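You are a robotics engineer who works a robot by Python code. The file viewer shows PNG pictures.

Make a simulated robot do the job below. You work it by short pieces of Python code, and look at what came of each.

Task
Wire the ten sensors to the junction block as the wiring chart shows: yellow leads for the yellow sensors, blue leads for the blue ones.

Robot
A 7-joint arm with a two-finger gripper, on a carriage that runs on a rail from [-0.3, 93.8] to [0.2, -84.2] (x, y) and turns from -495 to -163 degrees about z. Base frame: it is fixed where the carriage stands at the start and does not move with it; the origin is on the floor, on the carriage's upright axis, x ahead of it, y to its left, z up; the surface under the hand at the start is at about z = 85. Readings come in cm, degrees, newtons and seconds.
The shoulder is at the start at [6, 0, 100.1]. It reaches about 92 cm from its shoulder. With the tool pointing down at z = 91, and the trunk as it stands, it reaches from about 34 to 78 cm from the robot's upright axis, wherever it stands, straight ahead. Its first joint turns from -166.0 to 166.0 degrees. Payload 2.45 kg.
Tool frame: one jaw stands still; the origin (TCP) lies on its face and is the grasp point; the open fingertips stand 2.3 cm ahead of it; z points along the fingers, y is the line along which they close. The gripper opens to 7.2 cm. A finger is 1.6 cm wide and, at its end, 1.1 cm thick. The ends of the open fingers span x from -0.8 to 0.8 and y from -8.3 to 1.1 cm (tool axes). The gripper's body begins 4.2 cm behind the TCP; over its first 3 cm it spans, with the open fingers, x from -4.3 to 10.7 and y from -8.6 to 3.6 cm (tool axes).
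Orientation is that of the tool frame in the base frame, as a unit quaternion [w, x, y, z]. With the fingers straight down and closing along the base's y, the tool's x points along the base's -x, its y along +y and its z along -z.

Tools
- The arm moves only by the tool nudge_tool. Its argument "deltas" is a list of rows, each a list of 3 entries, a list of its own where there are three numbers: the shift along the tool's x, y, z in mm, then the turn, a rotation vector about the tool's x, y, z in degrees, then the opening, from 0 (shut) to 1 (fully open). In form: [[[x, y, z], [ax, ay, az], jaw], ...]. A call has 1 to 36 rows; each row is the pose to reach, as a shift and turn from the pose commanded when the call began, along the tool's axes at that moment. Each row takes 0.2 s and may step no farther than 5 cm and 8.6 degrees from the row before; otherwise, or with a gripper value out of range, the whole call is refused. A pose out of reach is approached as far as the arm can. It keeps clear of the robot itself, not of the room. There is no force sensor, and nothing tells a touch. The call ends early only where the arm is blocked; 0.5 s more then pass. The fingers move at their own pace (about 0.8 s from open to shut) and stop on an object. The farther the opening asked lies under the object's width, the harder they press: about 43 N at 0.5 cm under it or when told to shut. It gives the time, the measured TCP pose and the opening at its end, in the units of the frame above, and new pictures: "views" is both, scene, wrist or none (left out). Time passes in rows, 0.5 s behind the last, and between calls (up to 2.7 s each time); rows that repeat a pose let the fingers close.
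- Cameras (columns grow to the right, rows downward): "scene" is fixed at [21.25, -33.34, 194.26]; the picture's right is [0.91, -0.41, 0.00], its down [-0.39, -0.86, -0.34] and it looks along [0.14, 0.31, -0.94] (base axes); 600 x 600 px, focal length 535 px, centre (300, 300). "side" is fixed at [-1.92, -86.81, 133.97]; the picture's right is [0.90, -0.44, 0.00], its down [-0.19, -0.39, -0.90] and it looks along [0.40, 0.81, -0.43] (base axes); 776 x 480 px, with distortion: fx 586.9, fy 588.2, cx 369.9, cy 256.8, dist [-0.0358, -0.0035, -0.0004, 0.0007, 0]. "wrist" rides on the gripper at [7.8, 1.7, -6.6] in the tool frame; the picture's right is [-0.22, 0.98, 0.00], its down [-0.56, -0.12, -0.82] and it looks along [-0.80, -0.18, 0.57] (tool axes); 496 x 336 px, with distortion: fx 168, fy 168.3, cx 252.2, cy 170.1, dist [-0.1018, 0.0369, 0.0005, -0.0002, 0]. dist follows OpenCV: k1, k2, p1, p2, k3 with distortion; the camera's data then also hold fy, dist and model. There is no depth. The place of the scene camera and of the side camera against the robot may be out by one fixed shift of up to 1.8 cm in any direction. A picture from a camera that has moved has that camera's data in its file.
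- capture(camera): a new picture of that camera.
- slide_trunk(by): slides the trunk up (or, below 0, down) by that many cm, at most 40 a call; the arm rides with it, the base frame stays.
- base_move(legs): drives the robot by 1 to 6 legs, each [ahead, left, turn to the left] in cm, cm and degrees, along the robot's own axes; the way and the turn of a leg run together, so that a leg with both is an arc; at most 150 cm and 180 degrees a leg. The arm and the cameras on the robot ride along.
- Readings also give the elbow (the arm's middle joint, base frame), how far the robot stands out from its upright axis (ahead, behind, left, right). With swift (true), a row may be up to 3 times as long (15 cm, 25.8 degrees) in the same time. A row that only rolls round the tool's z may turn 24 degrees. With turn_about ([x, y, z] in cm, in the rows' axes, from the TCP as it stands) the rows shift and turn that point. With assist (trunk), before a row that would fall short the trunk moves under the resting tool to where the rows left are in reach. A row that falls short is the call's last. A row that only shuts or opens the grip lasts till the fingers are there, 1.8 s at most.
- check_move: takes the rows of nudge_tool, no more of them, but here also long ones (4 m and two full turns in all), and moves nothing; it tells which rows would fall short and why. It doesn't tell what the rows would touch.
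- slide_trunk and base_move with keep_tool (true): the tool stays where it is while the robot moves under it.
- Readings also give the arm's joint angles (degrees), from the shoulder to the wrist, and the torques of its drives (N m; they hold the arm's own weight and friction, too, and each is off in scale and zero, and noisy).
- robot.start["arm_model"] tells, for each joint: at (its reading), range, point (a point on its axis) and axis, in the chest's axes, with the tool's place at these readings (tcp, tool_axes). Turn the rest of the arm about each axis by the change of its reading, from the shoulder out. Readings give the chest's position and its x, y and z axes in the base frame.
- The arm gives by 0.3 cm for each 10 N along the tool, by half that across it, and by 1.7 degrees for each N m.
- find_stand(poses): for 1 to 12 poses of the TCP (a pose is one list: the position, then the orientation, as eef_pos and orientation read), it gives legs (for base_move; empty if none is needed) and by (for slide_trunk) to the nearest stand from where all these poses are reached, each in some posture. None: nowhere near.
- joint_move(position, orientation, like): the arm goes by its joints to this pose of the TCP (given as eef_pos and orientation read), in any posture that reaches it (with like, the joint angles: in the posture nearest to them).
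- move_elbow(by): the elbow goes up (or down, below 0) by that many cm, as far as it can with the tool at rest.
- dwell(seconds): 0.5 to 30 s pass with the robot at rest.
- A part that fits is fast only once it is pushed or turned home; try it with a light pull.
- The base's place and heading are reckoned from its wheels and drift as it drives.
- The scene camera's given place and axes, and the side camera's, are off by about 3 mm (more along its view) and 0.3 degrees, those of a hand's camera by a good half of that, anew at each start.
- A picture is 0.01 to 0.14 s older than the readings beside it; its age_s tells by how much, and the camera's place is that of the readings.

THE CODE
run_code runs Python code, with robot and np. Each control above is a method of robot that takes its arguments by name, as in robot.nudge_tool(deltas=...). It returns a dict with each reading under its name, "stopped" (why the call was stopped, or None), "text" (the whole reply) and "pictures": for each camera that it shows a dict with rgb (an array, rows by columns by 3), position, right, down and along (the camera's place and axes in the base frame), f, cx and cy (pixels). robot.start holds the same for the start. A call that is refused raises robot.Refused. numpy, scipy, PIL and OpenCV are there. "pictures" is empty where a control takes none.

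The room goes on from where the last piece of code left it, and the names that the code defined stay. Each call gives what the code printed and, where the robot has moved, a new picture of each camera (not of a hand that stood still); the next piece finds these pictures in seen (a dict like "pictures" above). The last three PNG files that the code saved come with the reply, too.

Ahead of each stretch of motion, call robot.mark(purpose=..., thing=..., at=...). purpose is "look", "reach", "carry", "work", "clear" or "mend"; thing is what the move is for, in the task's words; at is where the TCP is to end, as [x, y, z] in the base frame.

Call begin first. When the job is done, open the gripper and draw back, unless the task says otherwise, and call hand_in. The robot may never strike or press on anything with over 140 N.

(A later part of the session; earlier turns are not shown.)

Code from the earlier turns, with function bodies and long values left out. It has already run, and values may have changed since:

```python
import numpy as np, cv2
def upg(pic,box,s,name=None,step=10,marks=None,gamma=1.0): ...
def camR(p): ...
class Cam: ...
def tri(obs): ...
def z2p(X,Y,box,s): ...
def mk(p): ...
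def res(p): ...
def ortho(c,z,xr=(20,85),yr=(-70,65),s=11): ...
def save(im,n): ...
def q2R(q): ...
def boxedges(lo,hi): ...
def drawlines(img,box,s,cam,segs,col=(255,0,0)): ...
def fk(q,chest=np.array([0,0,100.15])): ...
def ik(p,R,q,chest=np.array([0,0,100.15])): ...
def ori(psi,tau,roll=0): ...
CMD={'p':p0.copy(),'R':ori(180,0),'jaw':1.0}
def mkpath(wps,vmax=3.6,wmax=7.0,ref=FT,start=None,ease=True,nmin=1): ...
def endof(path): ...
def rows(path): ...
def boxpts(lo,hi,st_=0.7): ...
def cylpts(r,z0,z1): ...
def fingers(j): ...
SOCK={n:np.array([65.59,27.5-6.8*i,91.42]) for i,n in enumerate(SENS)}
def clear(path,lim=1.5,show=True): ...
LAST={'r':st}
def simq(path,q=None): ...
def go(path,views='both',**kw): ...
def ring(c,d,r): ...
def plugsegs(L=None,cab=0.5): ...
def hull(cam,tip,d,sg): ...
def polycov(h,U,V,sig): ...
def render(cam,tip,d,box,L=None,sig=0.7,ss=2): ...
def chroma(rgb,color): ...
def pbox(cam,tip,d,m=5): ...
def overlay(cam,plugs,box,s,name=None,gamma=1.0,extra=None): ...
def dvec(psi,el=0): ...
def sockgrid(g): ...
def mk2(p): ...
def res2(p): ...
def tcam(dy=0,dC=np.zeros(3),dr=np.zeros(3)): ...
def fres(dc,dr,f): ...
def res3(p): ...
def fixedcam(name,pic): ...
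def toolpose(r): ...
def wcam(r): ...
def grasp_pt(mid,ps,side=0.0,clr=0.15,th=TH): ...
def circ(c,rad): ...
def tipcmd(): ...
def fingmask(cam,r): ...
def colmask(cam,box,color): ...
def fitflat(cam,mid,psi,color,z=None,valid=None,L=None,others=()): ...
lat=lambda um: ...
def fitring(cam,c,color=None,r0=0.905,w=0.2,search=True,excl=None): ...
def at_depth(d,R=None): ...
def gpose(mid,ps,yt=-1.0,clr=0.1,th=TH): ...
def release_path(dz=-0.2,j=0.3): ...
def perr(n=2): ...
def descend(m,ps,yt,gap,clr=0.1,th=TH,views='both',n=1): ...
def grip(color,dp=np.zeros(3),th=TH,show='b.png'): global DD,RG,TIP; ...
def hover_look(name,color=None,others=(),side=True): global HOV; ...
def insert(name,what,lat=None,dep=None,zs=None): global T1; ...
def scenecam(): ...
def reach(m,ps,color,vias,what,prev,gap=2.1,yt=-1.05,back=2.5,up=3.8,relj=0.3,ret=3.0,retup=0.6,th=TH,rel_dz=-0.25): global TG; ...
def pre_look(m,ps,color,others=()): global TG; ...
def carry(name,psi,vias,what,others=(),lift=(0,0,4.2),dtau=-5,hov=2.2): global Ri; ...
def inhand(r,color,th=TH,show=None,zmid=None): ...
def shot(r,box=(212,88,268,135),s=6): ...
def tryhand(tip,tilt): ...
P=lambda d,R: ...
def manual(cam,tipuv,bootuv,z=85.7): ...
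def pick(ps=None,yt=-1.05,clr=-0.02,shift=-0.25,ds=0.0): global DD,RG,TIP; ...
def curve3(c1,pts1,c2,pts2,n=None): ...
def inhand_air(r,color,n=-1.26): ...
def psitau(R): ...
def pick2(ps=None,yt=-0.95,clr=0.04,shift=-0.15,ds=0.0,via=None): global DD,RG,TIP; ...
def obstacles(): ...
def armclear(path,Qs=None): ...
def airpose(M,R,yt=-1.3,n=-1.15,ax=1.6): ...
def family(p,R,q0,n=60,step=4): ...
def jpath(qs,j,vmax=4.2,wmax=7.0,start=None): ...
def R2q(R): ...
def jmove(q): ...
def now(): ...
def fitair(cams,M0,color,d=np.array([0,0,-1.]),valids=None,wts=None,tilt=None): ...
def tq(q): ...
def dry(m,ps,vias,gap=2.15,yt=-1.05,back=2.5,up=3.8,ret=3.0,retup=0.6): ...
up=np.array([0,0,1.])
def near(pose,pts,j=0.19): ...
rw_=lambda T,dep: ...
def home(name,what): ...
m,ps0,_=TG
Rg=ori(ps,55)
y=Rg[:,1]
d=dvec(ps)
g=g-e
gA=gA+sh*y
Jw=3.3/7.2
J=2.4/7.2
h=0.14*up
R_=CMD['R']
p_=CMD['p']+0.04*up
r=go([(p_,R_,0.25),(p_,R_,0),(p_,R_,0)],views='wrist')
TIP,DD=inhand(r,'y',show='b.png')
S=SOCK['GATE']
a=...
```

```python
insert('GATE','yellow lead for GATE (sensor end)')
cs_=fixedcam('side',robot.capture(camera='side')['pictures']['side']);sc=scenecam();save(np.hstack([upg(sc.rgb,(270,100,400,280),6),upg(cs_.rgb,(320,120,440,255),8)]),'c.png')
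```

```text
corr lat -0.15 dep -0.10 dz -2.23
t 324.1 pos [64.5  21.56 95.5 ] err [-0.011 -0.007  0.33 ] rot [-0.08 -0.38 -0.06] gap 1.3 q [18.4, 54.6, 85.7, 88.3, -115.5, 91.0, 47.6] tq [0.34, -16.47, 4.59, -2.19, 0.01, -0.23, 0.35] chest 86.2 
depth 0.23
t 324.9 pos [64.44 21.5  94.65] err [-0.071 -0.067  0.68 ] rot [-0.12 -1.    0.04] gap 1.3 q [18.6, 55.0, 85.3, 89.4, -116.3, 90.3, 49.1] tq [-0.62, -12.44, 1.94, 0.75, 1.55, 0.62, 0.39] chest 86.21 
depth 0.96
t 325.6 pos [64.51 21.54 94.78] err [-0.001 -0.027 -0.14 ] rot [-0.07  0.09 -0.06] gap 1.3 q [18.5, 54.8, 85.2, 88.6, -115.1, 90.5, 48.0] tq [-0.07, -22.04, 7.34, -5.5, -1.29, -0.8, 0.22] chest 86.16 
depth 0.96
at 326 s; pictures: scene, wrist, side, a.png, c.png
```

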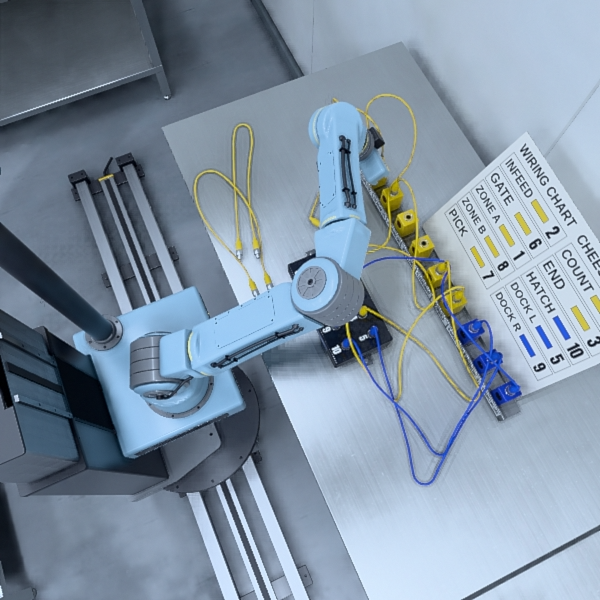

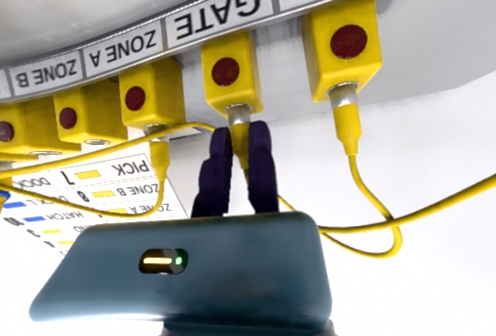

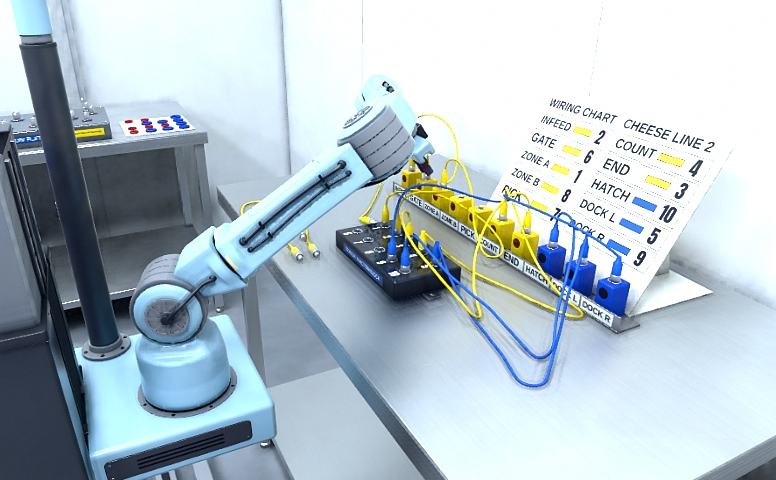

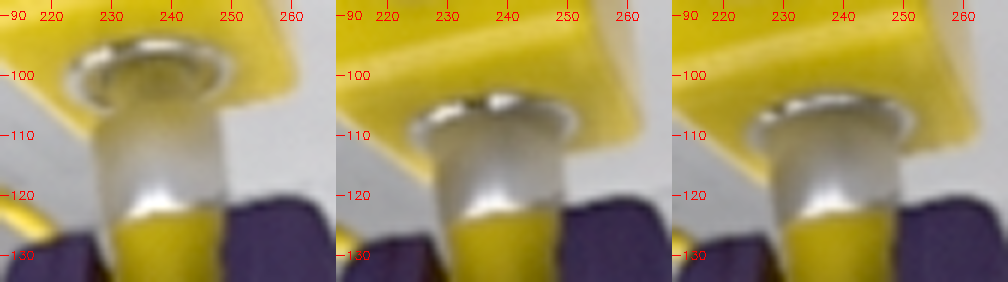

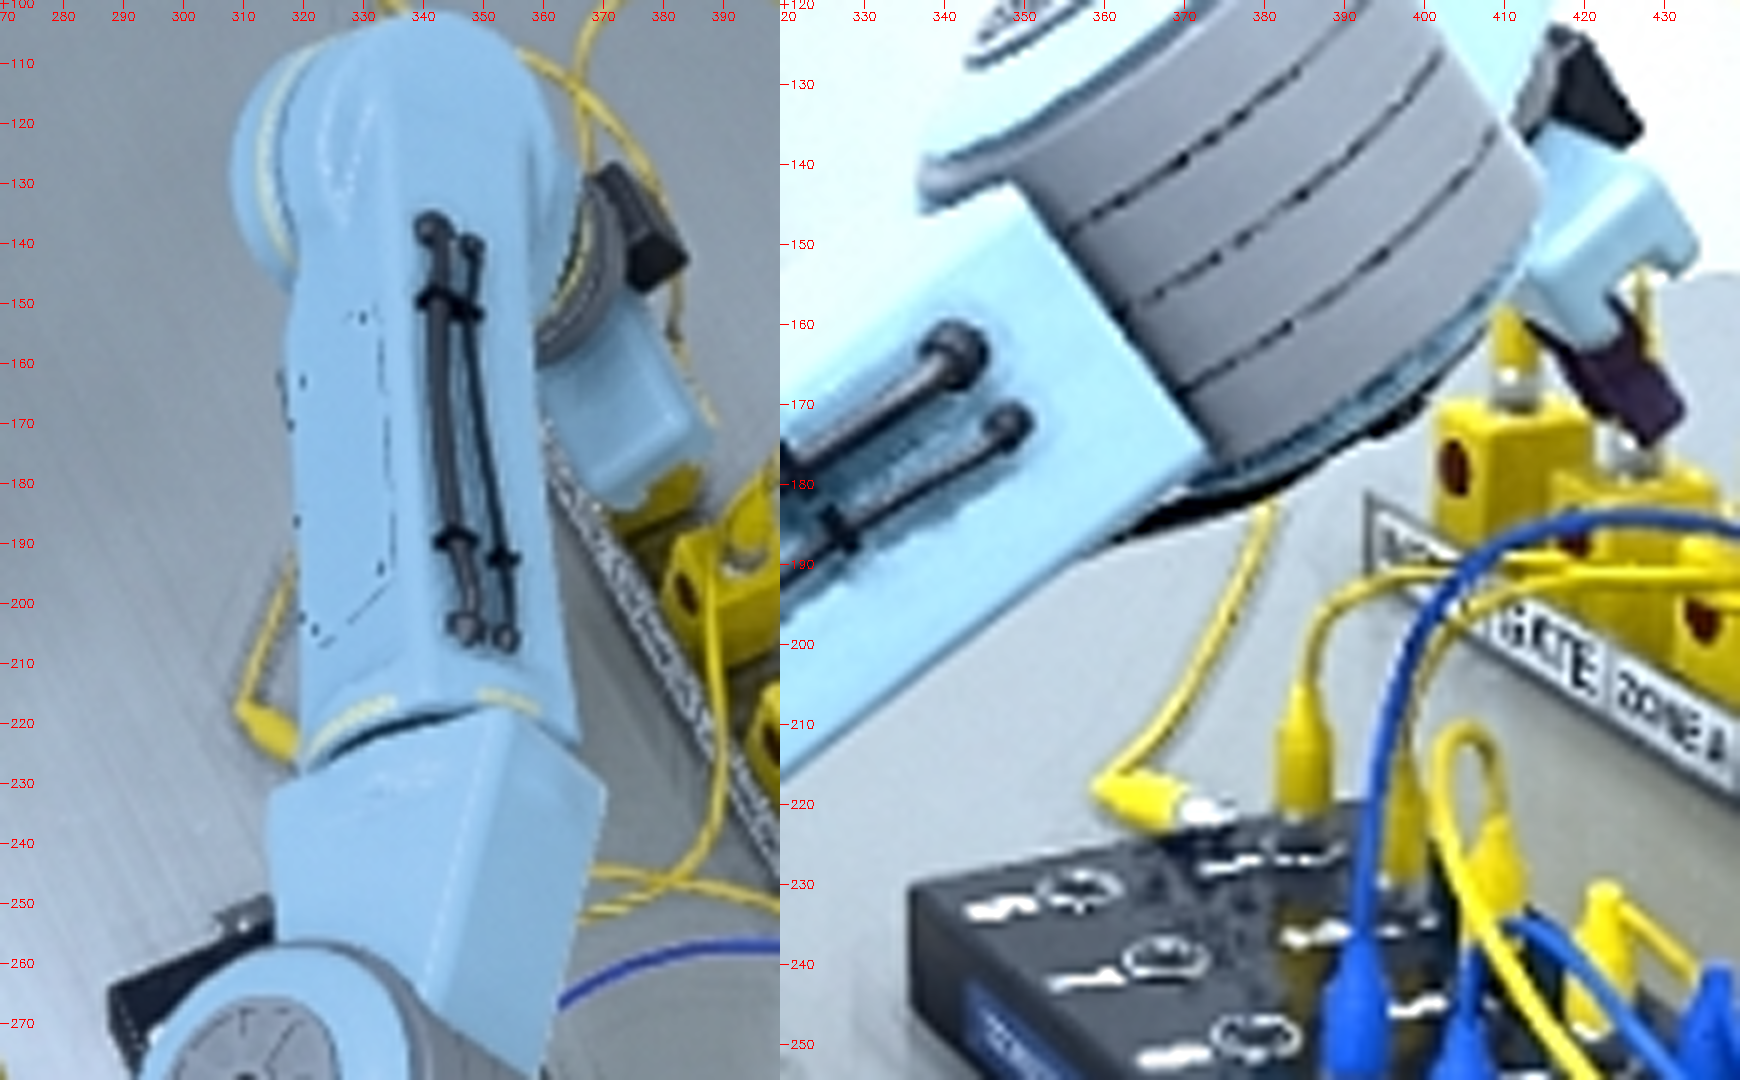

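```python
r=LAST['r'];cw=wcam(r)
be=tri([(sc,(309.5,217.8)),(cs_,(359.3,218))]);b2=tri([(sc,(317.5,224.5)),(cs_,(368.5,220))]);print('boot end',be,'body',b2, sc.onz((309.5,217.8),85.7),cs_.onz((372,221),85.7))
print(curve3(sc,[(311,212),(313,205),(316,197),(318.3,192)],cs_,[(360,217),(365,214),(370,207),(375,199),(379,189),(381,182)]))
print(curve3(sc,[(335,100),(357,108),(366,114),(374,123),(379,134),(382,148)],cw,[(320,228),(350,231),(400,222),(450,201),(495,177)]))
save(upg(sc.rgb,(290,60,420,180),7),'a.png')
```

```text
boot end [47.748 18.28  85.808] body [48.675 15.862 86.057] [47.809 18.317 85.7  ] [49.507 15.807 85.7  ]
[[array([48.8, 19.6, 85.5])], [array([50.1, 21.4, 84.8])], [array([51.7, 23.2, 84.6])], [array([52.7, 24. , 84.9])]]
[[], [array([65.1, 31.9, 98.7])], [array([ 65.5,  28.8, 100. ])], [array([ 65.9,  26. , 100.2])], [], []]
at 326 s; pictures: a.png
```

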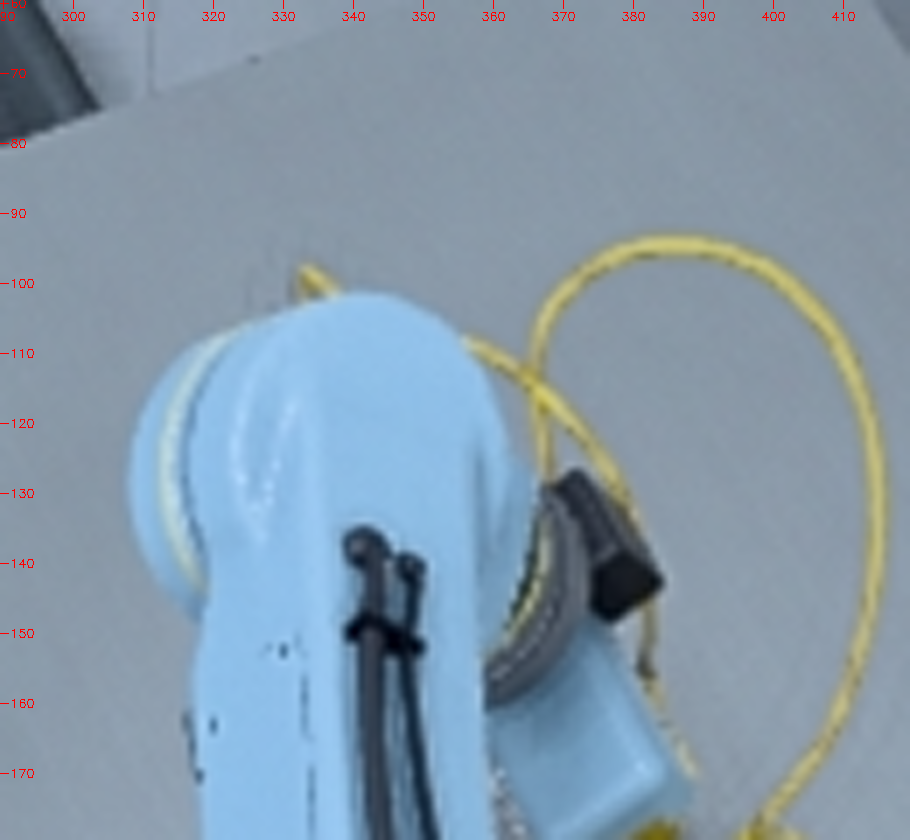

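```python
m=np.array([48.85,16.15,85.7]);vias=[((56.5,20.5,101),ori(198,-18)),((49.5,19.5,97),ori(255,25))]
a,Q=dry(m,298,vias,ret=3.5)
reach(m,298,'y',vias,'yellow lead for GATE (port 6 end)','yellow lead for GATE (sensor end)',gap=2.15,ret=3.5)
```

```text
rows 24 near: {}
[  19.   55.   85.   89. -115.   90.   48.] [ 39.  -7. 109.]
[  19.   52.   87.   89. -113.   92.   47.] [ 38.  -7. 111.]
[ 24.  48.  96.  86. -95. 102.  19.] [ 35.  -9. 114.]
[ 21.  46.  90.  81. -88. 116. -13.] [ 35.  -7. 114.]
[ 13.  43.  78.  78. -90. 131. -45.] [ 34.  -3. 115.]
[  5.  39.  67.  84. -97. 137. -70.] [ 33.   1. 117.]
[   0.   38.   62.   98. -107.  133.  -77.] [ 32.   3. 117.]
[  -3.   38.   59.  110. -116.  128.  -76.] [ 32.   4. 117.]
[  -3.   38.   59.  110. -116.  128.  -76.] [ 32.   4. 117.]
rows 24 near: {}
every row is in reach [  -3.   38.   59.  110. -116.  128.  -76.]
t 326.6 pos [64.48 21.92 94.7 ] err [-0.044  0.004  0.03 ] rot [0.01 0.2  0.08] gap 2.15 q [17.8, 54.9, 84.8, 88.2, -115.0, 90.6, 48.2] tq [0.1, -19.92, 5.91, -4.26, -0.78, -0.53, 0.32] chest 86.19 
t 332.3 pos [46.16 19.12 90.81] err [ 0.107 -0.055  0.035] rot [-0.1  -0.04  0.35] gap 2.15 q [-3.1, 37.5, 58.8, 110.0, -115.4, 127.6, -76.4] tq [0.59, -15.41, 3.3, -4.88, -0.58, -0.13, 0.46] chest 86.21 
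plug [48.821 16.334 85.7  ] 294.2 e 0.13 moved [-0.029  0.184]
at 332 s; pictures: scene, wrist, side, a.png
```

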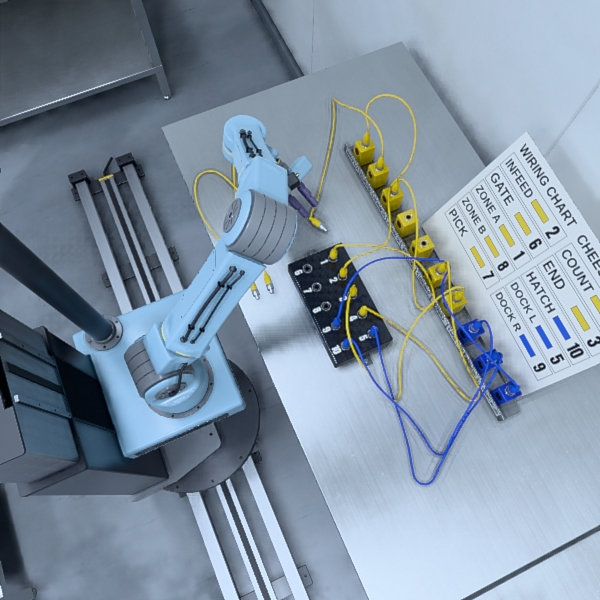

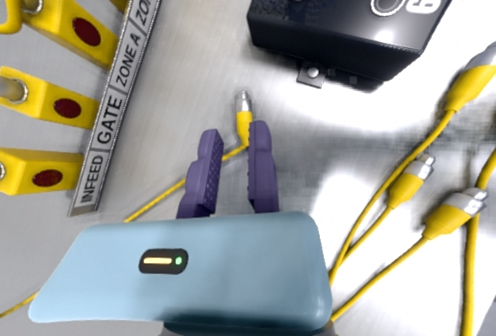

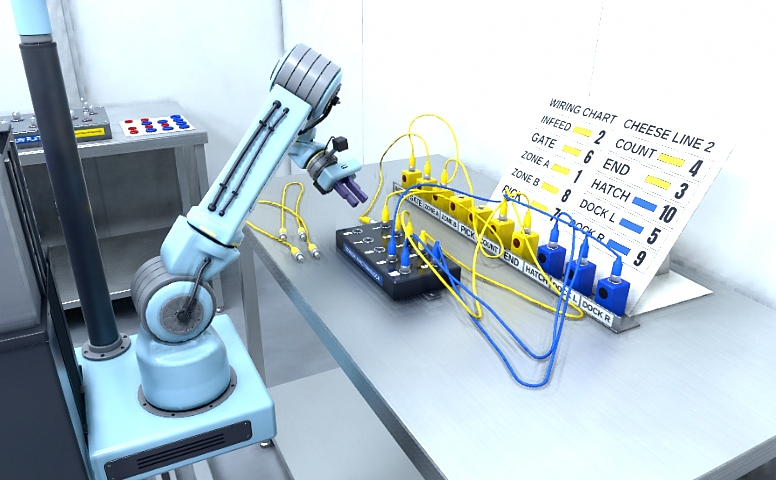

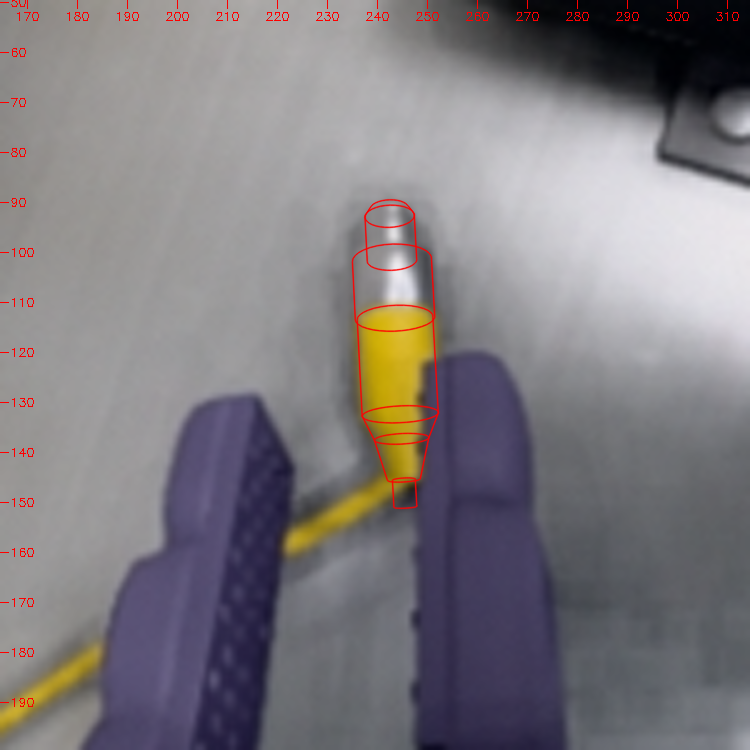

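```python
pick(clr=0.04)
carry('6',180,[((45.5,13.5,94.0),ori(262,22)),((41.8,8.0,93.6),ori(200,-24))],'yellow lead for GATE (port 6 end)',others=('7',))
```

```text
rows 4 near: {('fing', 'table'): (0.15, 3)}
t 334.5 pos [47.53 17.25 86.94] err [ 0.022 -0.127  0.062] rot [-0.12 -0.07  0.13] gap 1.33 q [-1.7, 42.5, 57.3, 110.8, -117.6, 127.7, -71.4] tq [0.34, -15.65, 2.71, -4.52, -0.7, -0.53, 0.51] chest 86.25 
in hand mid [-0.175 -0.636  1.938] dir [0.572 0.036 0.82 ] e 0.16 tcp z 86.96 n -1.25 axial 1.49
TIP [ 1.427 -0.71   4.235]
rows 25 near: {('fing', 'table'): (0.84, 0)}
every row is in reach [  63.   49.  121.  137. -103.   88.   64.]
t 339.8 pos [40.6   6.97 95.16] err [0.073 0.043 0.004] rot [-0.07 -0.02 -0.14] gap 1.33 q [61.6, 50.0, 121.2, 137.1, -104.6, 90.6, 63.3] tq [0.08, -10.88, 4.15, -5.26, -0.72, -0.39, 0.26] chest 86.19 
  6 [41.628  6.136 88.7  ] d [-0.092  0.026] r 0.897 e 17.2
  7 [41.638  1.523 88.7  ] d [-0.082  0.013] r 0.909 e 17.1
tip [41.796  6.248 90.859] socket-tip [-0.167 -0.112 -2.159] lat -0.109 depth -0.167
at 340 s; pictures: scene, wrist, side, b.png, a.png
```

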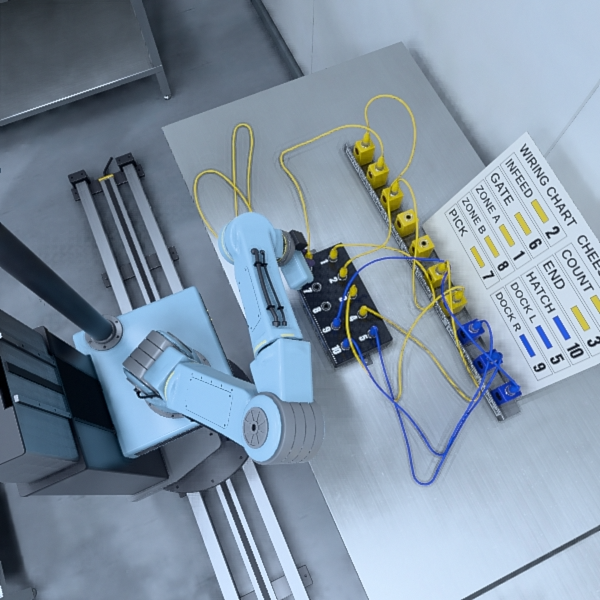

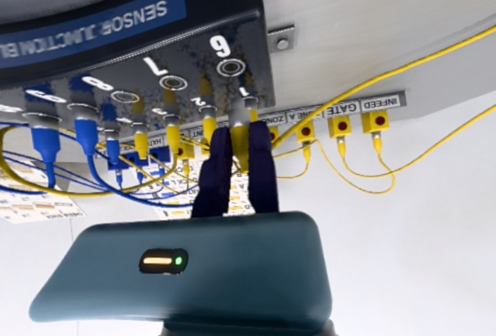

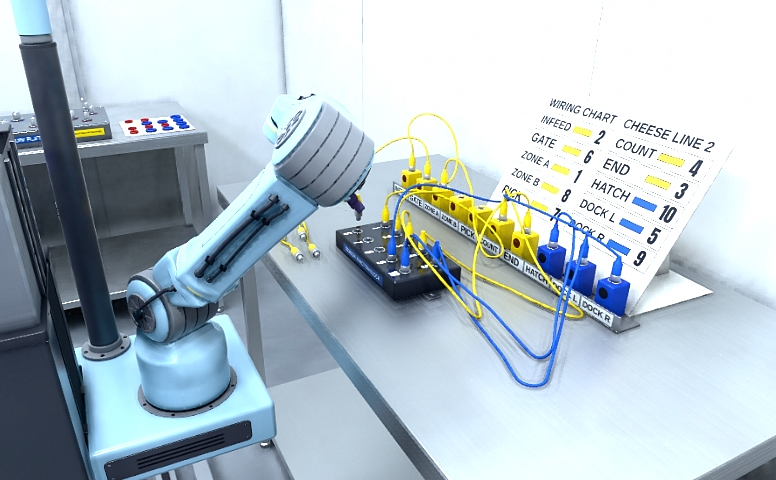

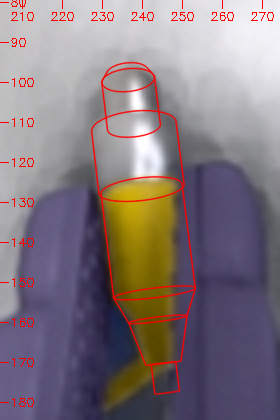

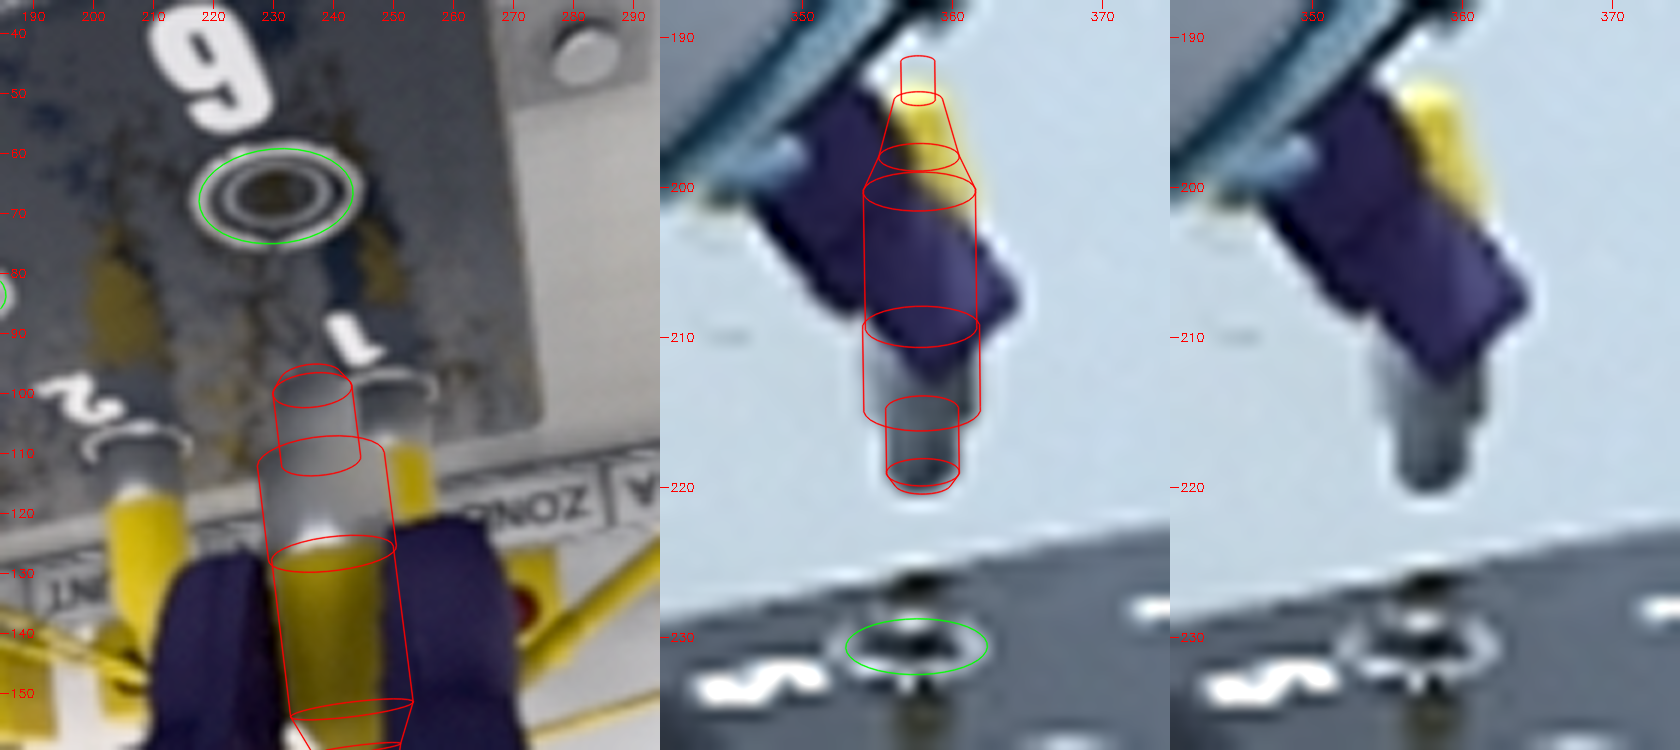

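```python
insert('6','yellow lead for GATE (port 6 end)')
cs_=fixedcam('side',robot.capture(camera='side')['pictures']['side']);sc=scenecam();save(ortho(sc,85.5,(23,72),(-10,55),18),'b.png');print(LAST['r']['elbow'])
```

```text
corr lat -0.11 dep -0.17 dz -2.16
t 341.1 pos [40.28  6.86 92.66] err [-0.08   0.041  0.213] rot [-0.11 -0.02 -0.03] gap 1.33 q [60.3, 50.8, 118.0, 140.6, -107.7, 89.0, 67.8] tq [0.19, -9.94, 3.2, -3.57, -0.08, -0.39, 0.27] chest 86.2 
depth 0.3
t 342.5 pos [40.39  6.94 91.98] err [0.03  0.121 0.733] rot [-0.25 -0.64  0.04] gap 1.33 q [59.9, 51.0, 116.9, 141.6, -109.0, 88.4, 69.3] tq [-0.94, -9.01, -0.7, 0.58, 1.45, -0.06, 0.33] chest 86.21 
depth 1.0
t 343.2 pos [40.29  6.82 91.98] err [-0.07   0.001 -0.217] rot [0.   0.34 0.  ] gap 1.33 q [60.1, 51.1, 117.2, 141.0, -107.9, 88.4, 68.4] tq [-0.33, -11.09, 5.07, -7.06, -1.49, -0.58, 0.24] chest 86.13 
depth 1.0
[24.24, -24.7, 113.13]
at 343 s; pictures: scene, wrist, side, a.png, b.png
```

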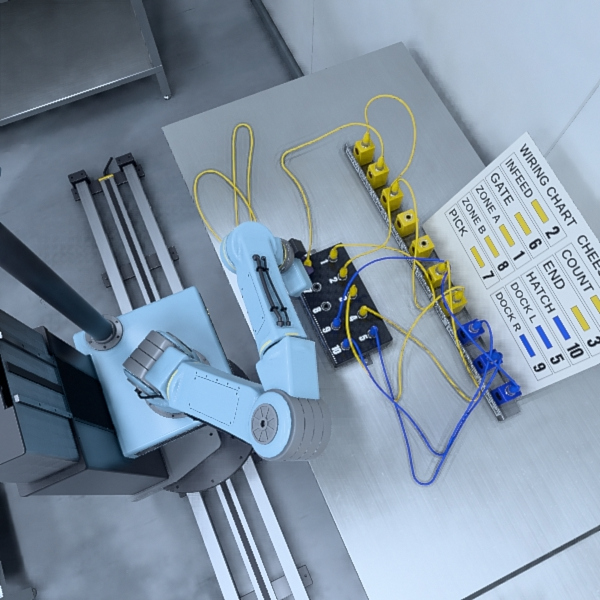

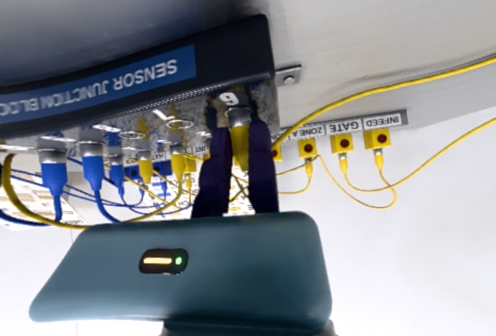

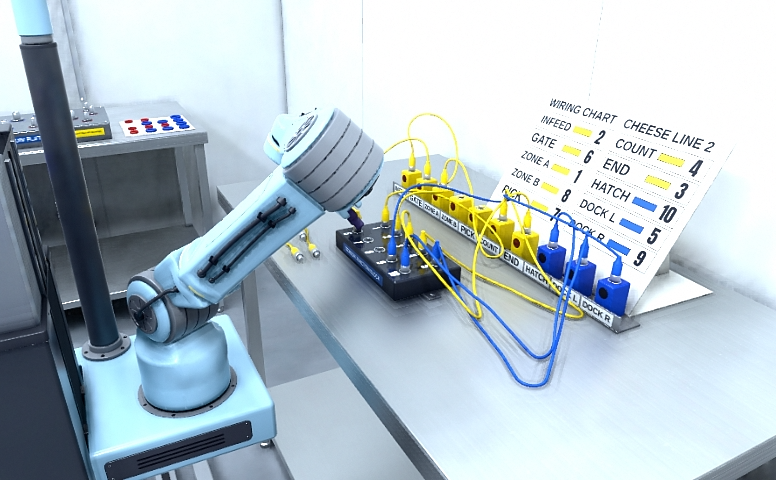

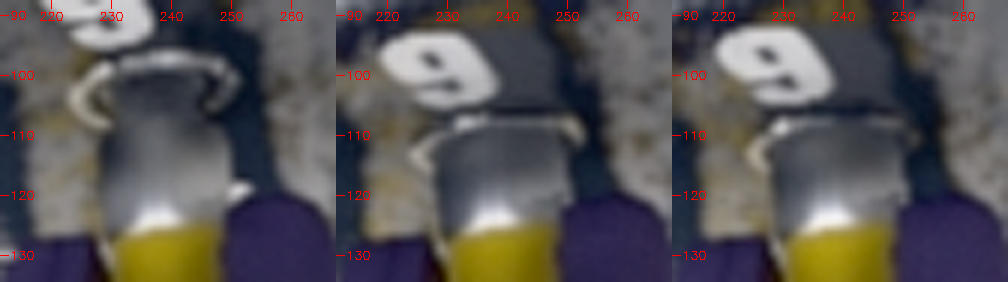

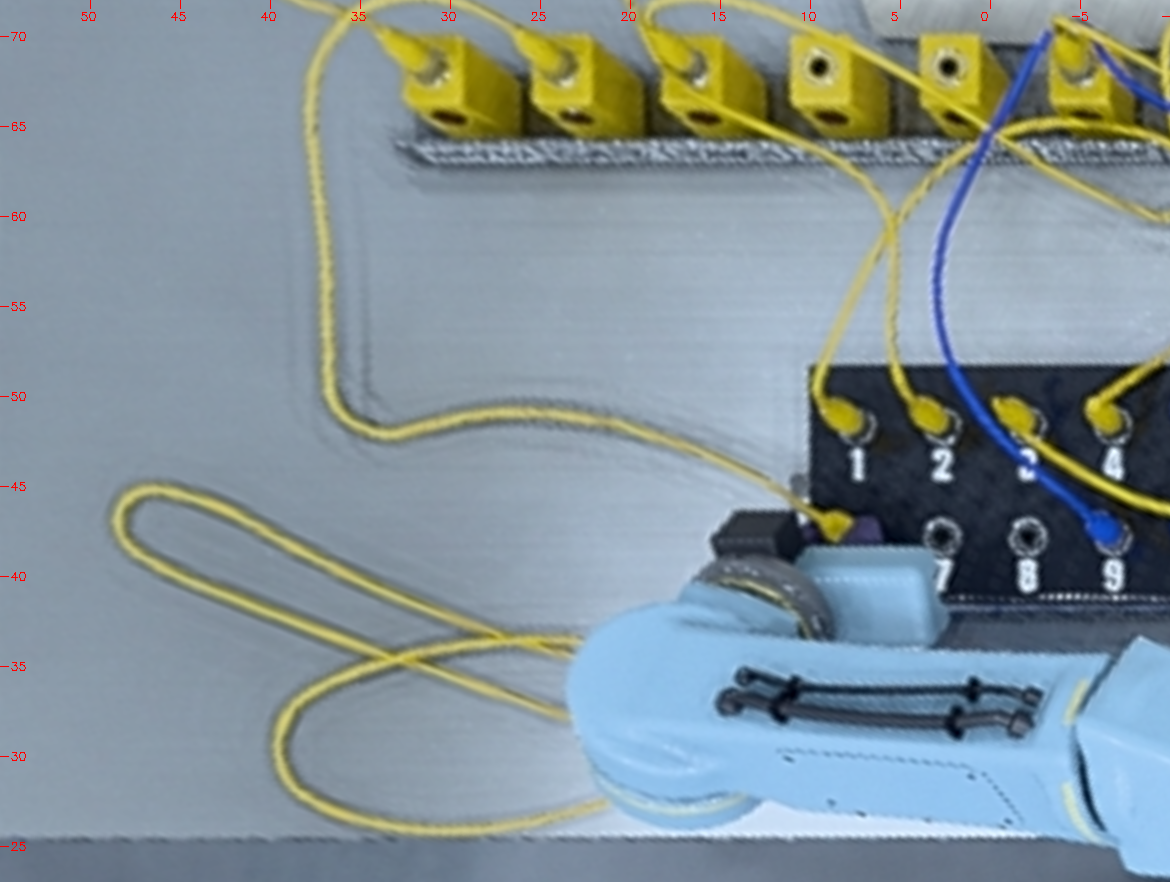

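```python
m=np.array([29.55,7.85,85.7])
for vias in ([((34,6,99),ori(205,-15)),((30,10,95),ori(255,30))],[((36,9,100),ori(190,0)),((31,12,96),ori(235,42))],[((35,7,99),ori(225,-30)),((30.5,9,96),ori(268,5))]):
    a,Q=dry(m,271,vias,ret=3.0);print(robot.check_move(deltas=rows(a[:36]))['text'])
```

```text
rows 21 near: {}
[  60.   51.  117.  141. -108.   88.   69.] [ 24. -25. 113.]
[  62.   50.  123.  140. -104.   91.   66.] [ 23. -25. 114.]
[ 67.  52. 135. 129. -83. 100.  31.] [ 21. -27. 113.]
[ 61.  50. 131. 124. -75. 111.   4.] [ 23. -25. 114.]
[ 51.  43. 120. 122. -74. 121. -19.] [ 25. -18. 117.]
[ 35.  35. 103. 124. -79. 129. -39.] [ 27. -10. 120.]
[ 12.  34.  81. 131. -87. 134. -44.] [ 29.  -1. 120.]
[ 10.  34.  80. 131. -88. 135. -44.] [ 30.  -1. 119.]
every row is in reach
rows 22 near: {}
[  60.   51.  117.  141. -108.   88.   69.] [ 24. -25. 113.]
[  62.   50.  123.  140. -104.   91.   66.] [ 23. -25. 114.]
[ 60.  46. 125. 120. -80. 105.  37.] [ 23. -22. 116.]
[ 49.  44. 114. 111. -70. 120.  14.] [ 26. -18. 117.]
[ 36.  42. 101. 109. -74. 137. -11.] [ 30. -12. 117.]
[ 23.  40.  92. 115. -84. 147. -34.] [ 31.  -7. 117.]
[ 14.  40.  87. 128. -93. 145. -43.] [ 32.  -3. 117.]
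[ 12.  40.  85. 131. -95. 144. -44.] [ 33.  -2. 117.]
every row is in reach
rows 24 near: {}
[  60.   51.  117.  141. -108.   88.   69.] [ 24. -25. 113.]
[  62.   50.  123.  140. -104.   91.   66.] [ 23. -25. 114.]
[ 67.  58. 138. 136. -91.  91.  36.] [ 21. -30. 110.]
[ 65.  63. 140. 132. -81.  95.   5.] [ 23. -31. 107.]
[ 60.  58. 136. 128. -76. 105. -21.] [ 25. -27. 110.]
[ 51.  47. 125. 127. -75. 116. -40.] [ 26. -20. 115.]
[ 34.  32. 102. 130. -79. 122. -46.] [ 26.  -9. 121.]
[  9.  31.  76. 131. -86. 131. -44.] [ 28.   0. 120.]
[  9.  31.  76. 131. -86. 131. -44.] [ 28.   0. 120.]
every row is in reach
at 343 s; pictures: scene, wrist, side
```

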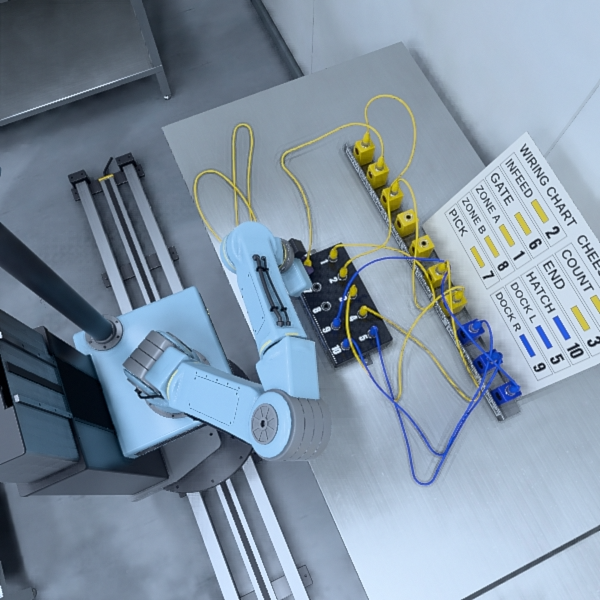

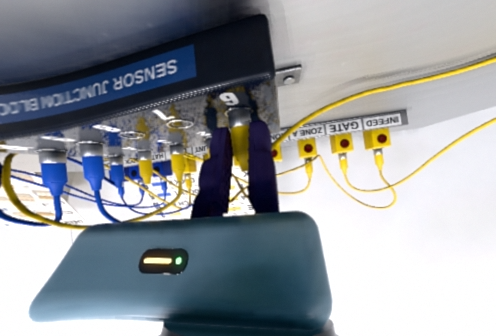

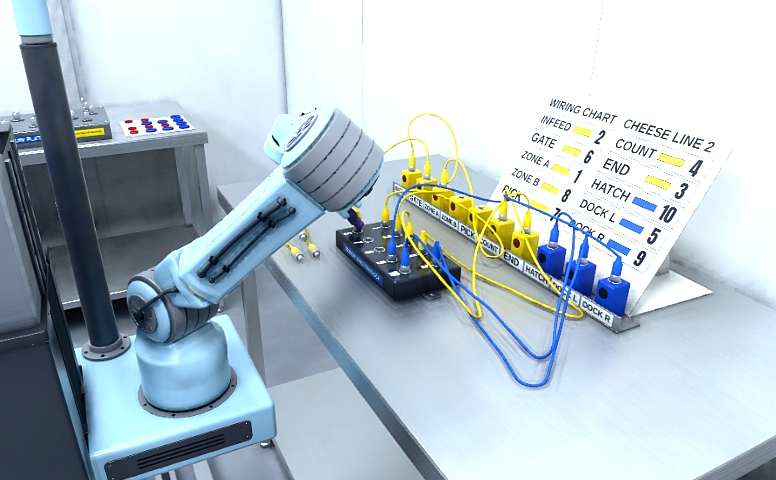

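```python
vias=[((34,6,99),ori(205,-15)),((30,10,95),ori(255,30))]
reach(m,271,'y',vias,'yellow lead for PICK (sensor end)','yellow lead for GATE (port 6 end)',gap=2.15,ret=3.0)
cs_=fixedcam('side',robot.capture(camera='side')['pictures']['side']);sc=scenecam();save(np.hstack([upg(sc.rgb,(325,165,475,320),6),upg(cs_.rgb,(375,140,535,280),6.65)[:930]]),'c.png')
```

```text
rows 21 near: {}
every row is in reach [ 10.  34.  80. 131. -88. 135. -44.]
t 343.9 pos [40.35  7.25 92.07] err [-0.01   0.081  0.123] rot [ 0.04 -0.02  0.25] gap 2.13 q [59.2, 51.2, 117.2, 141.0, -108.5, 89.2, 68.9] tq [-0.2, -10.7, 3.67, -5.58, -0.68, -0.33, 0.28] chest 86.16 
t 349.0 pos [28.39 11.86 90.81] err [-0.041  0.045  0.035] rot [-0.09  0.02  0.09] gap 2.13 q [10.1, 34.7, 79.7, 131.3, -88.8, 135.3, -43.7] tq [0.52, -10.99, 3.19, -2.91, -0.02, 0.17, 0.5] chest 86.17 
plug [29.703  7.939 85.7  ] 268.2 e 0.08 moved [0.153 0.089]
at 349 s; pictures: scene, wrist, side, a.png, c.png
```

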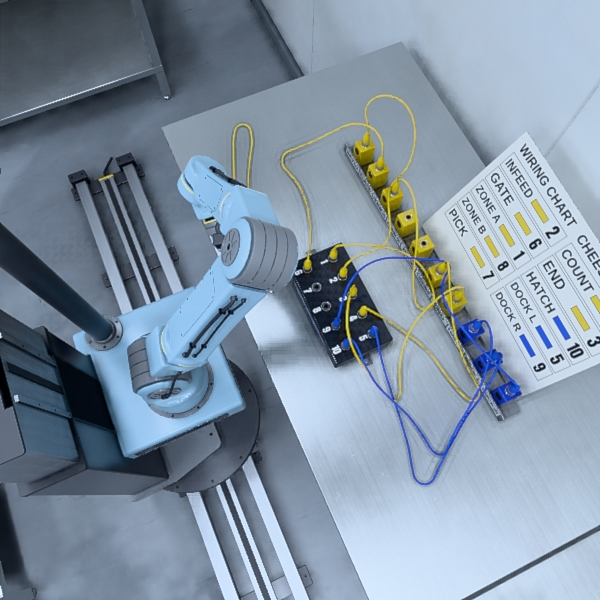

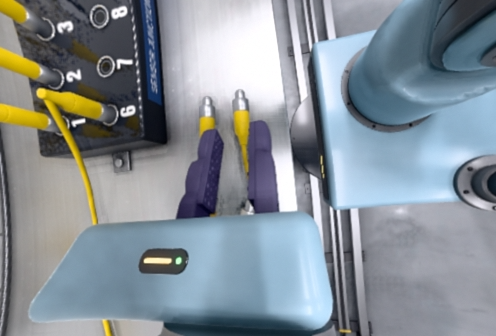

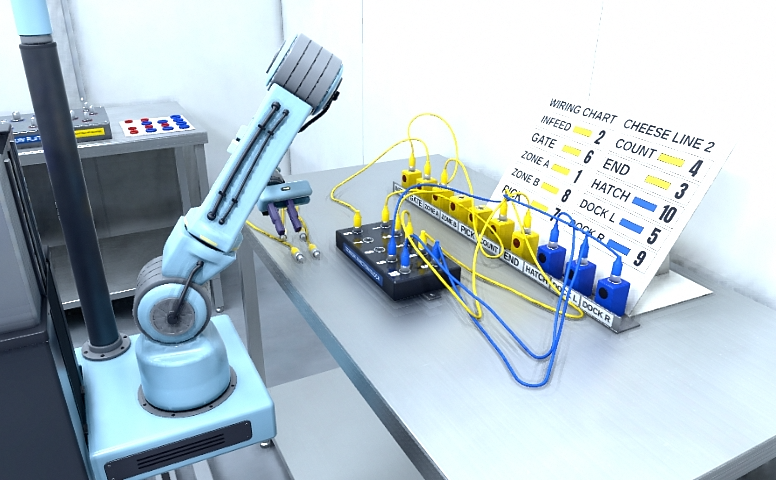

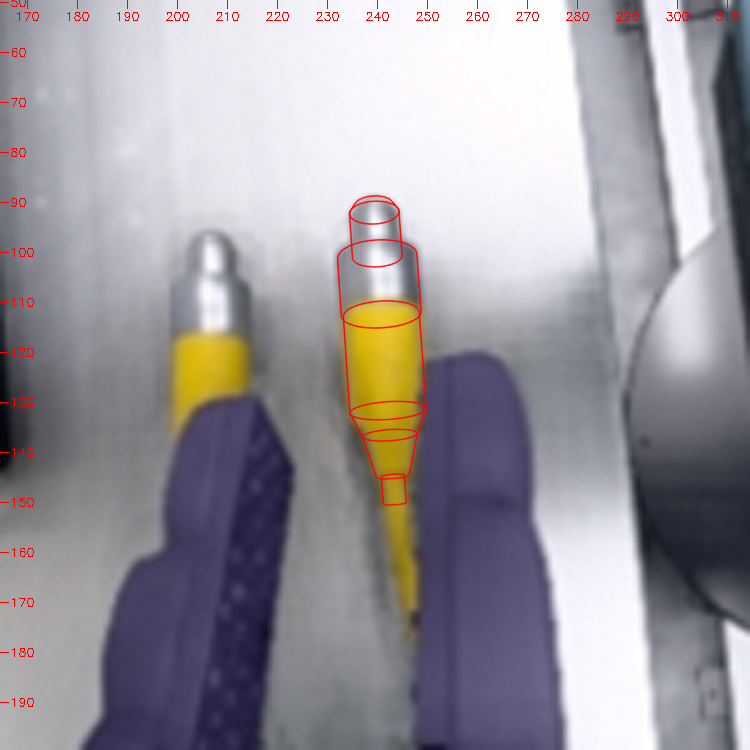

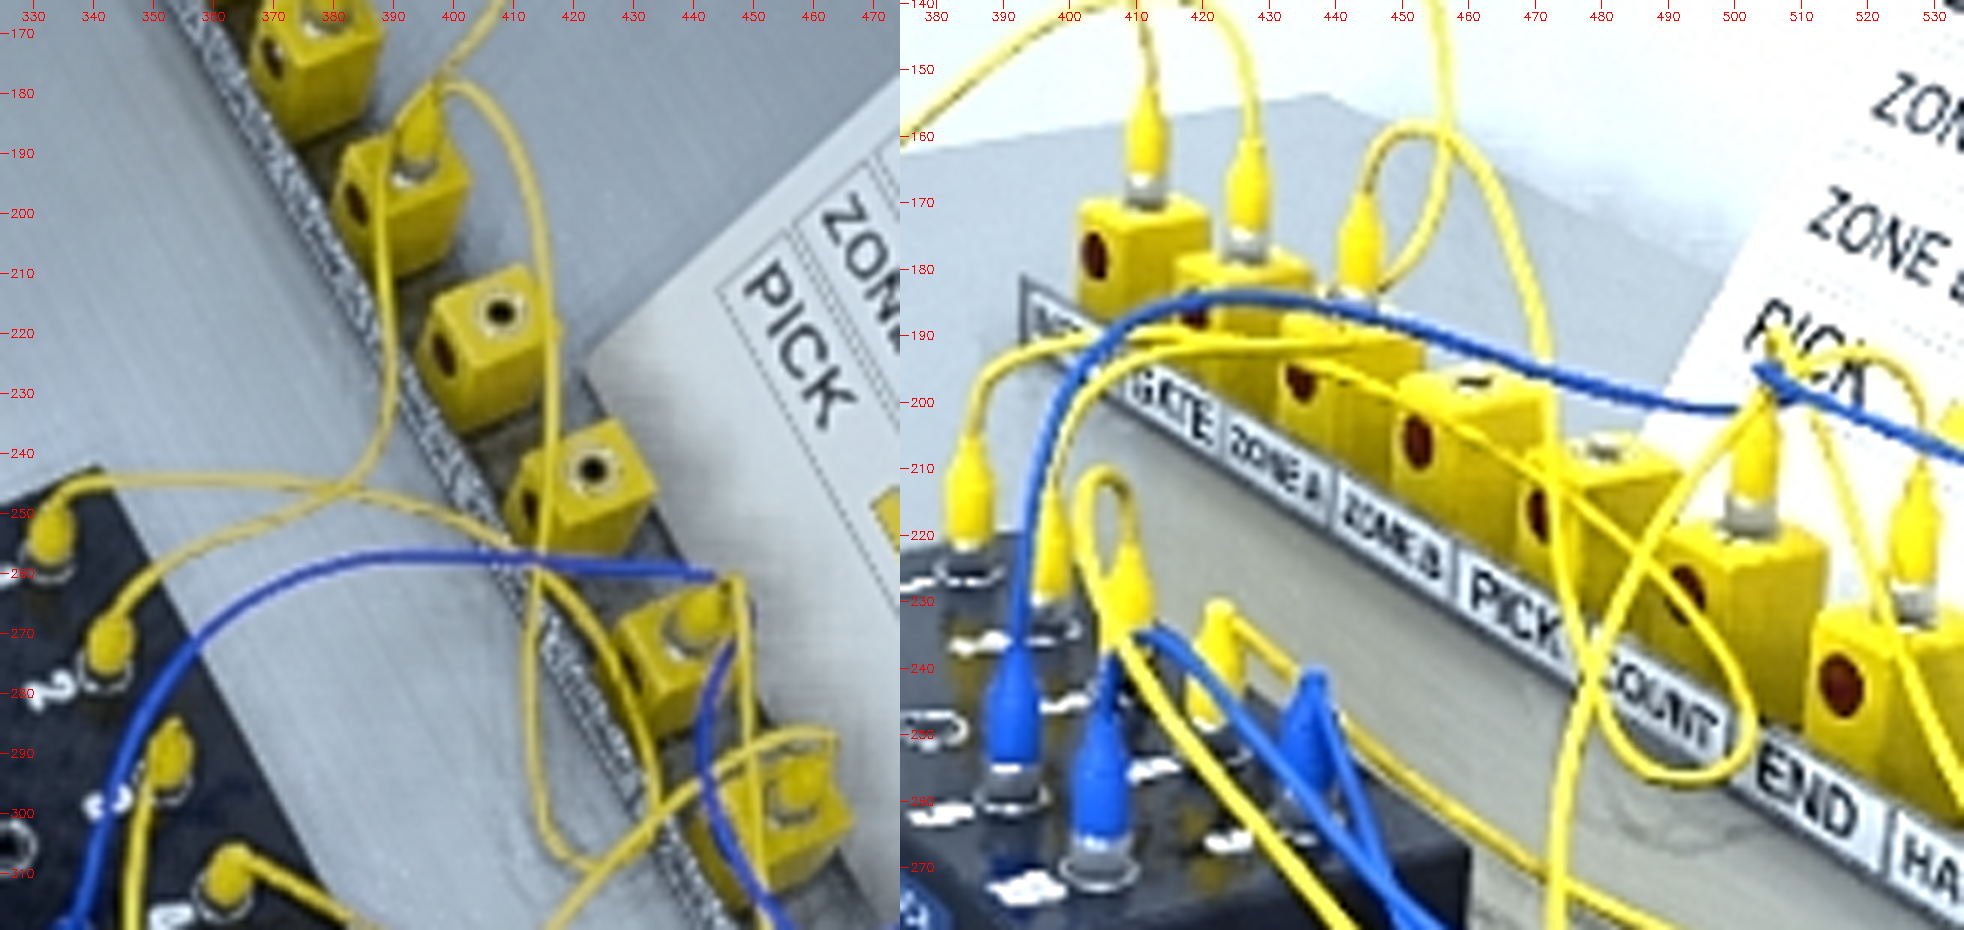

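```python
ZA=curve3(sc,[(401,179.3),(408,185),(413,195),(415.3,207),(416.3,220),(416.3,235),(415.5,250),(413.5,265),(412.6,280),(413.5,295)],cs_,[(445.5,165),(449,160),(454,158.3),(460,162),(466,172),(470.5,187),(472.5,205),(474,222),(477,238),(481,250),(488,256)])
BL=curve3(sc,[(341,305),(345,290),(354,274),(368,263),(385,257.5),(400,257),(415,258),(430,259.3),(442,260.3)],cs_,[(392.5,236),(394,220),(398,203),(405,191),(417,185),(430,184.3),(447,187),(465,193),(485,199),(500,201.5),(507,199)])
P1c=curve3(sc,[(338,245),(352,244.3),(370,245.3),(388,247.8),(403,253),(416,261),(426,272),(432,286),(433,297)],cs_,[(385,204),(388,196),(398,191),(412,189.3),(430,192),(447,197),(463,205),(478,215),(492,228),(501,242),(502,251)])
P2c=curve3(sc,[(346,265),(355,256.5),(368,251),(380,246),(387,238),(389.5,226),(389,212),(388.3,198)],cs_,[(397,213),(399,205),(405,197),(415,192.5),(428,191.3),(440,190.5),(445,187)])
for n_,P in [('ZA',ZA),('BL',BL),('P1',P1c),('P2',P2c)]: print(n_,[ [tuple(float(v) for v in q) for q in p] for p in P])
```

```text
ZA [[(66.0, 13.0, 97.3)], [(66.1, 10.7, 98.5)], [(66.1, 8.4, 98.1)], [(65.5, 6.0, 97.5)], [(64.6, 3.6, 96.7)], [(63.2, 0.9, 96.1)], [(65.3, 1.1, 86.8)], [(58.5, -5.5, 98.8)], [(56.9, -8.1, 98.7), (57.9, -7.4, 96.1), (59.8, -6.0, 90.8)], [(59.6, -8.2, 87.7)]]
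BL [[(42.8, -6.4, 96.5)], [(44.6, -4.3, 97.5)], [(47.3, -2.5, 98.8)], [(50.7, -1.6, 98.9)], [(54.4, -1.6, 98.2)], [(57.5, -2.4, 97.1)], [(60.6, -3.4, 95.8)], [(63.7, -4.5, 94.8)], [(65.9, -5.7, 94.5)]]
P1 [[(48.2, 5.8, 94.9)], [(50.5, 4.4, 96.0)], [(53.7, 2.7, 95.9)], [(57.1, 1.1, 94.9)], [(59.9, -0.7, 93.6)], [(62.1, -2.8, 91.9)], [(63.4, -5.4, 90.3)], [(63.5, -8.4, 89.1)], [(62.6, -10.5, 88.9)]]
P2 [[(47.9, 1.4, 94.4)], [(49.9, 1.8, 95.9)], [(52.7, 1.7, 96.2)], [(55.6, 1.8, 95.7)], [(57.9, 3.1, 95.2)], [(60.0, 5.7, 94.2)], [(62.0, 9.3, 92.6)], [(64.2, 13.1, 91.0)]]
at 349 s; pictures: none, as the robot has not moved
```

```python
def dens(P): P=np.array(P,float);return np.vstack([np.linspace(a_,b_,8) for a_,b_ in zip(P[:-1],P[1:])])
CZA=dens([(65.8,14,95.5)]+[p[0] for p in ZA[:6]]+[(61.5,-2.5,93.8),(59.8,-6,90.8),(59.6,-8.2,87.7)]);CBL=dens([p[0] for p in BL]);CP1=dens([p[0] for p in P1c]);CP2=dens([p[0] for p in P2c])
for nm in ('PICK','ZONE B'):
    S=SOCK[nm]
    for ps_ in (120,135,150,165,180,195,210,225):
        R_=ori(ps_,-35);pp=S-np.array([0,0,1.0])-R_@TIP;o1=near((pp,R_),np.vstack([CBL,CP1,CP2]));o2=near((pp,R_),CZA)
        print(nm,ps_,'others',{k:v for k,v in o1.items() if v<3},'ZA',{k:v for k,v in o2.items() if v<3},{k:v for k,v in clear([(pp,R_,0)],1.5,False).items() if k[1]!='s_'+nm})
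```

```text
PICK 120 others {'body': 1.5, 'cam': 2.3} ZA {'body': 0.2, 'flange': 1.9, 'cam': 2.7, 'fing': 0.1} {}
PICK 135 others {'body': 0.3, 'cam': 2.8, 'fing': 2.8} ZA {'body': 0.4, 'fing': 0.1} {}
PICK 150 others {'body': 0.1, 'fing': 2.6} ZA {'body': 1.2, 'fing': 0.2} {}
PICK 165 others {'body': 0.5, 'cam': 1.8, 'fing': 2.6} ZA {'body': 1.9, 'fing': 0.1} {}
PICK 180 others {'body': 0.9, 'flange': 2.5, 'cam': 0.1, 'fing': 2.1} ZA {'body': 2.2, 'fing': 0.1} {}
PICK 195 others {'body': 1.2, 'flange': 1.9, 'cam': 0.6, 'fing': 1.8} ZA {'body': 2.3, 'fing': 0.2} {}
PICK 210 others {'body': 1.4, 'flange': 1.9, 'cam': 1.1, 'fing': 1.7} ZA {'body': 2.6, 'fing': 0.1} {}
PICK 225 others {'body': 1.4, 'flange': 2.6, 'fing': 2.0} ZA {'body': 2.7, 'fing': 0.2} {('body', 'plug_COUNT'): (1.32, 0)}
ZONE B 120 others {'fing': 1.8} ZA {'body': 0.1, 'conn': 2.9, 'fing': 0.1} {('body', 'plug_ZONE A'): (1.32, 0)}
ZONE B 135 others {'body': 2.9, 'fing': 2.0} ZA {'body': 0.4, 'fing': 0.7} {}
ZONE B 150 others {'body': 1.5, 'fing': 2.2} ZA {'body': 0.9, 'fing': 1.4} {}
ZONE B 165 others {'body': 2.0, 'fing': 2.6} ZA {'body': 1.5, 'fing': 1.6} {}
ZONE B 180 others {'body': 2.6, 'fing': 2.3} ZA {'body': 2.2, 'fing': 1.0} {}
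ZONE B 195 others {'body': 2.6, 'cam': 0.8, 'fing': 2.0} ZA {'body': 1.4, 'fing': 0.3} {}
ZONE B 210 others {'body': 2.6, 'cam': 0.1, 'fing': 1.8} ZA {'body': 0.8, 'fing': 0.2} {}
ZONE B 225 others {'body': 2.5, 'cam': 0.1, 'fing': 1.8} ZA {'body': 0.6, 'fing': 0.1} {}
at 349 s; pictures: none, as the robot has not moved
```

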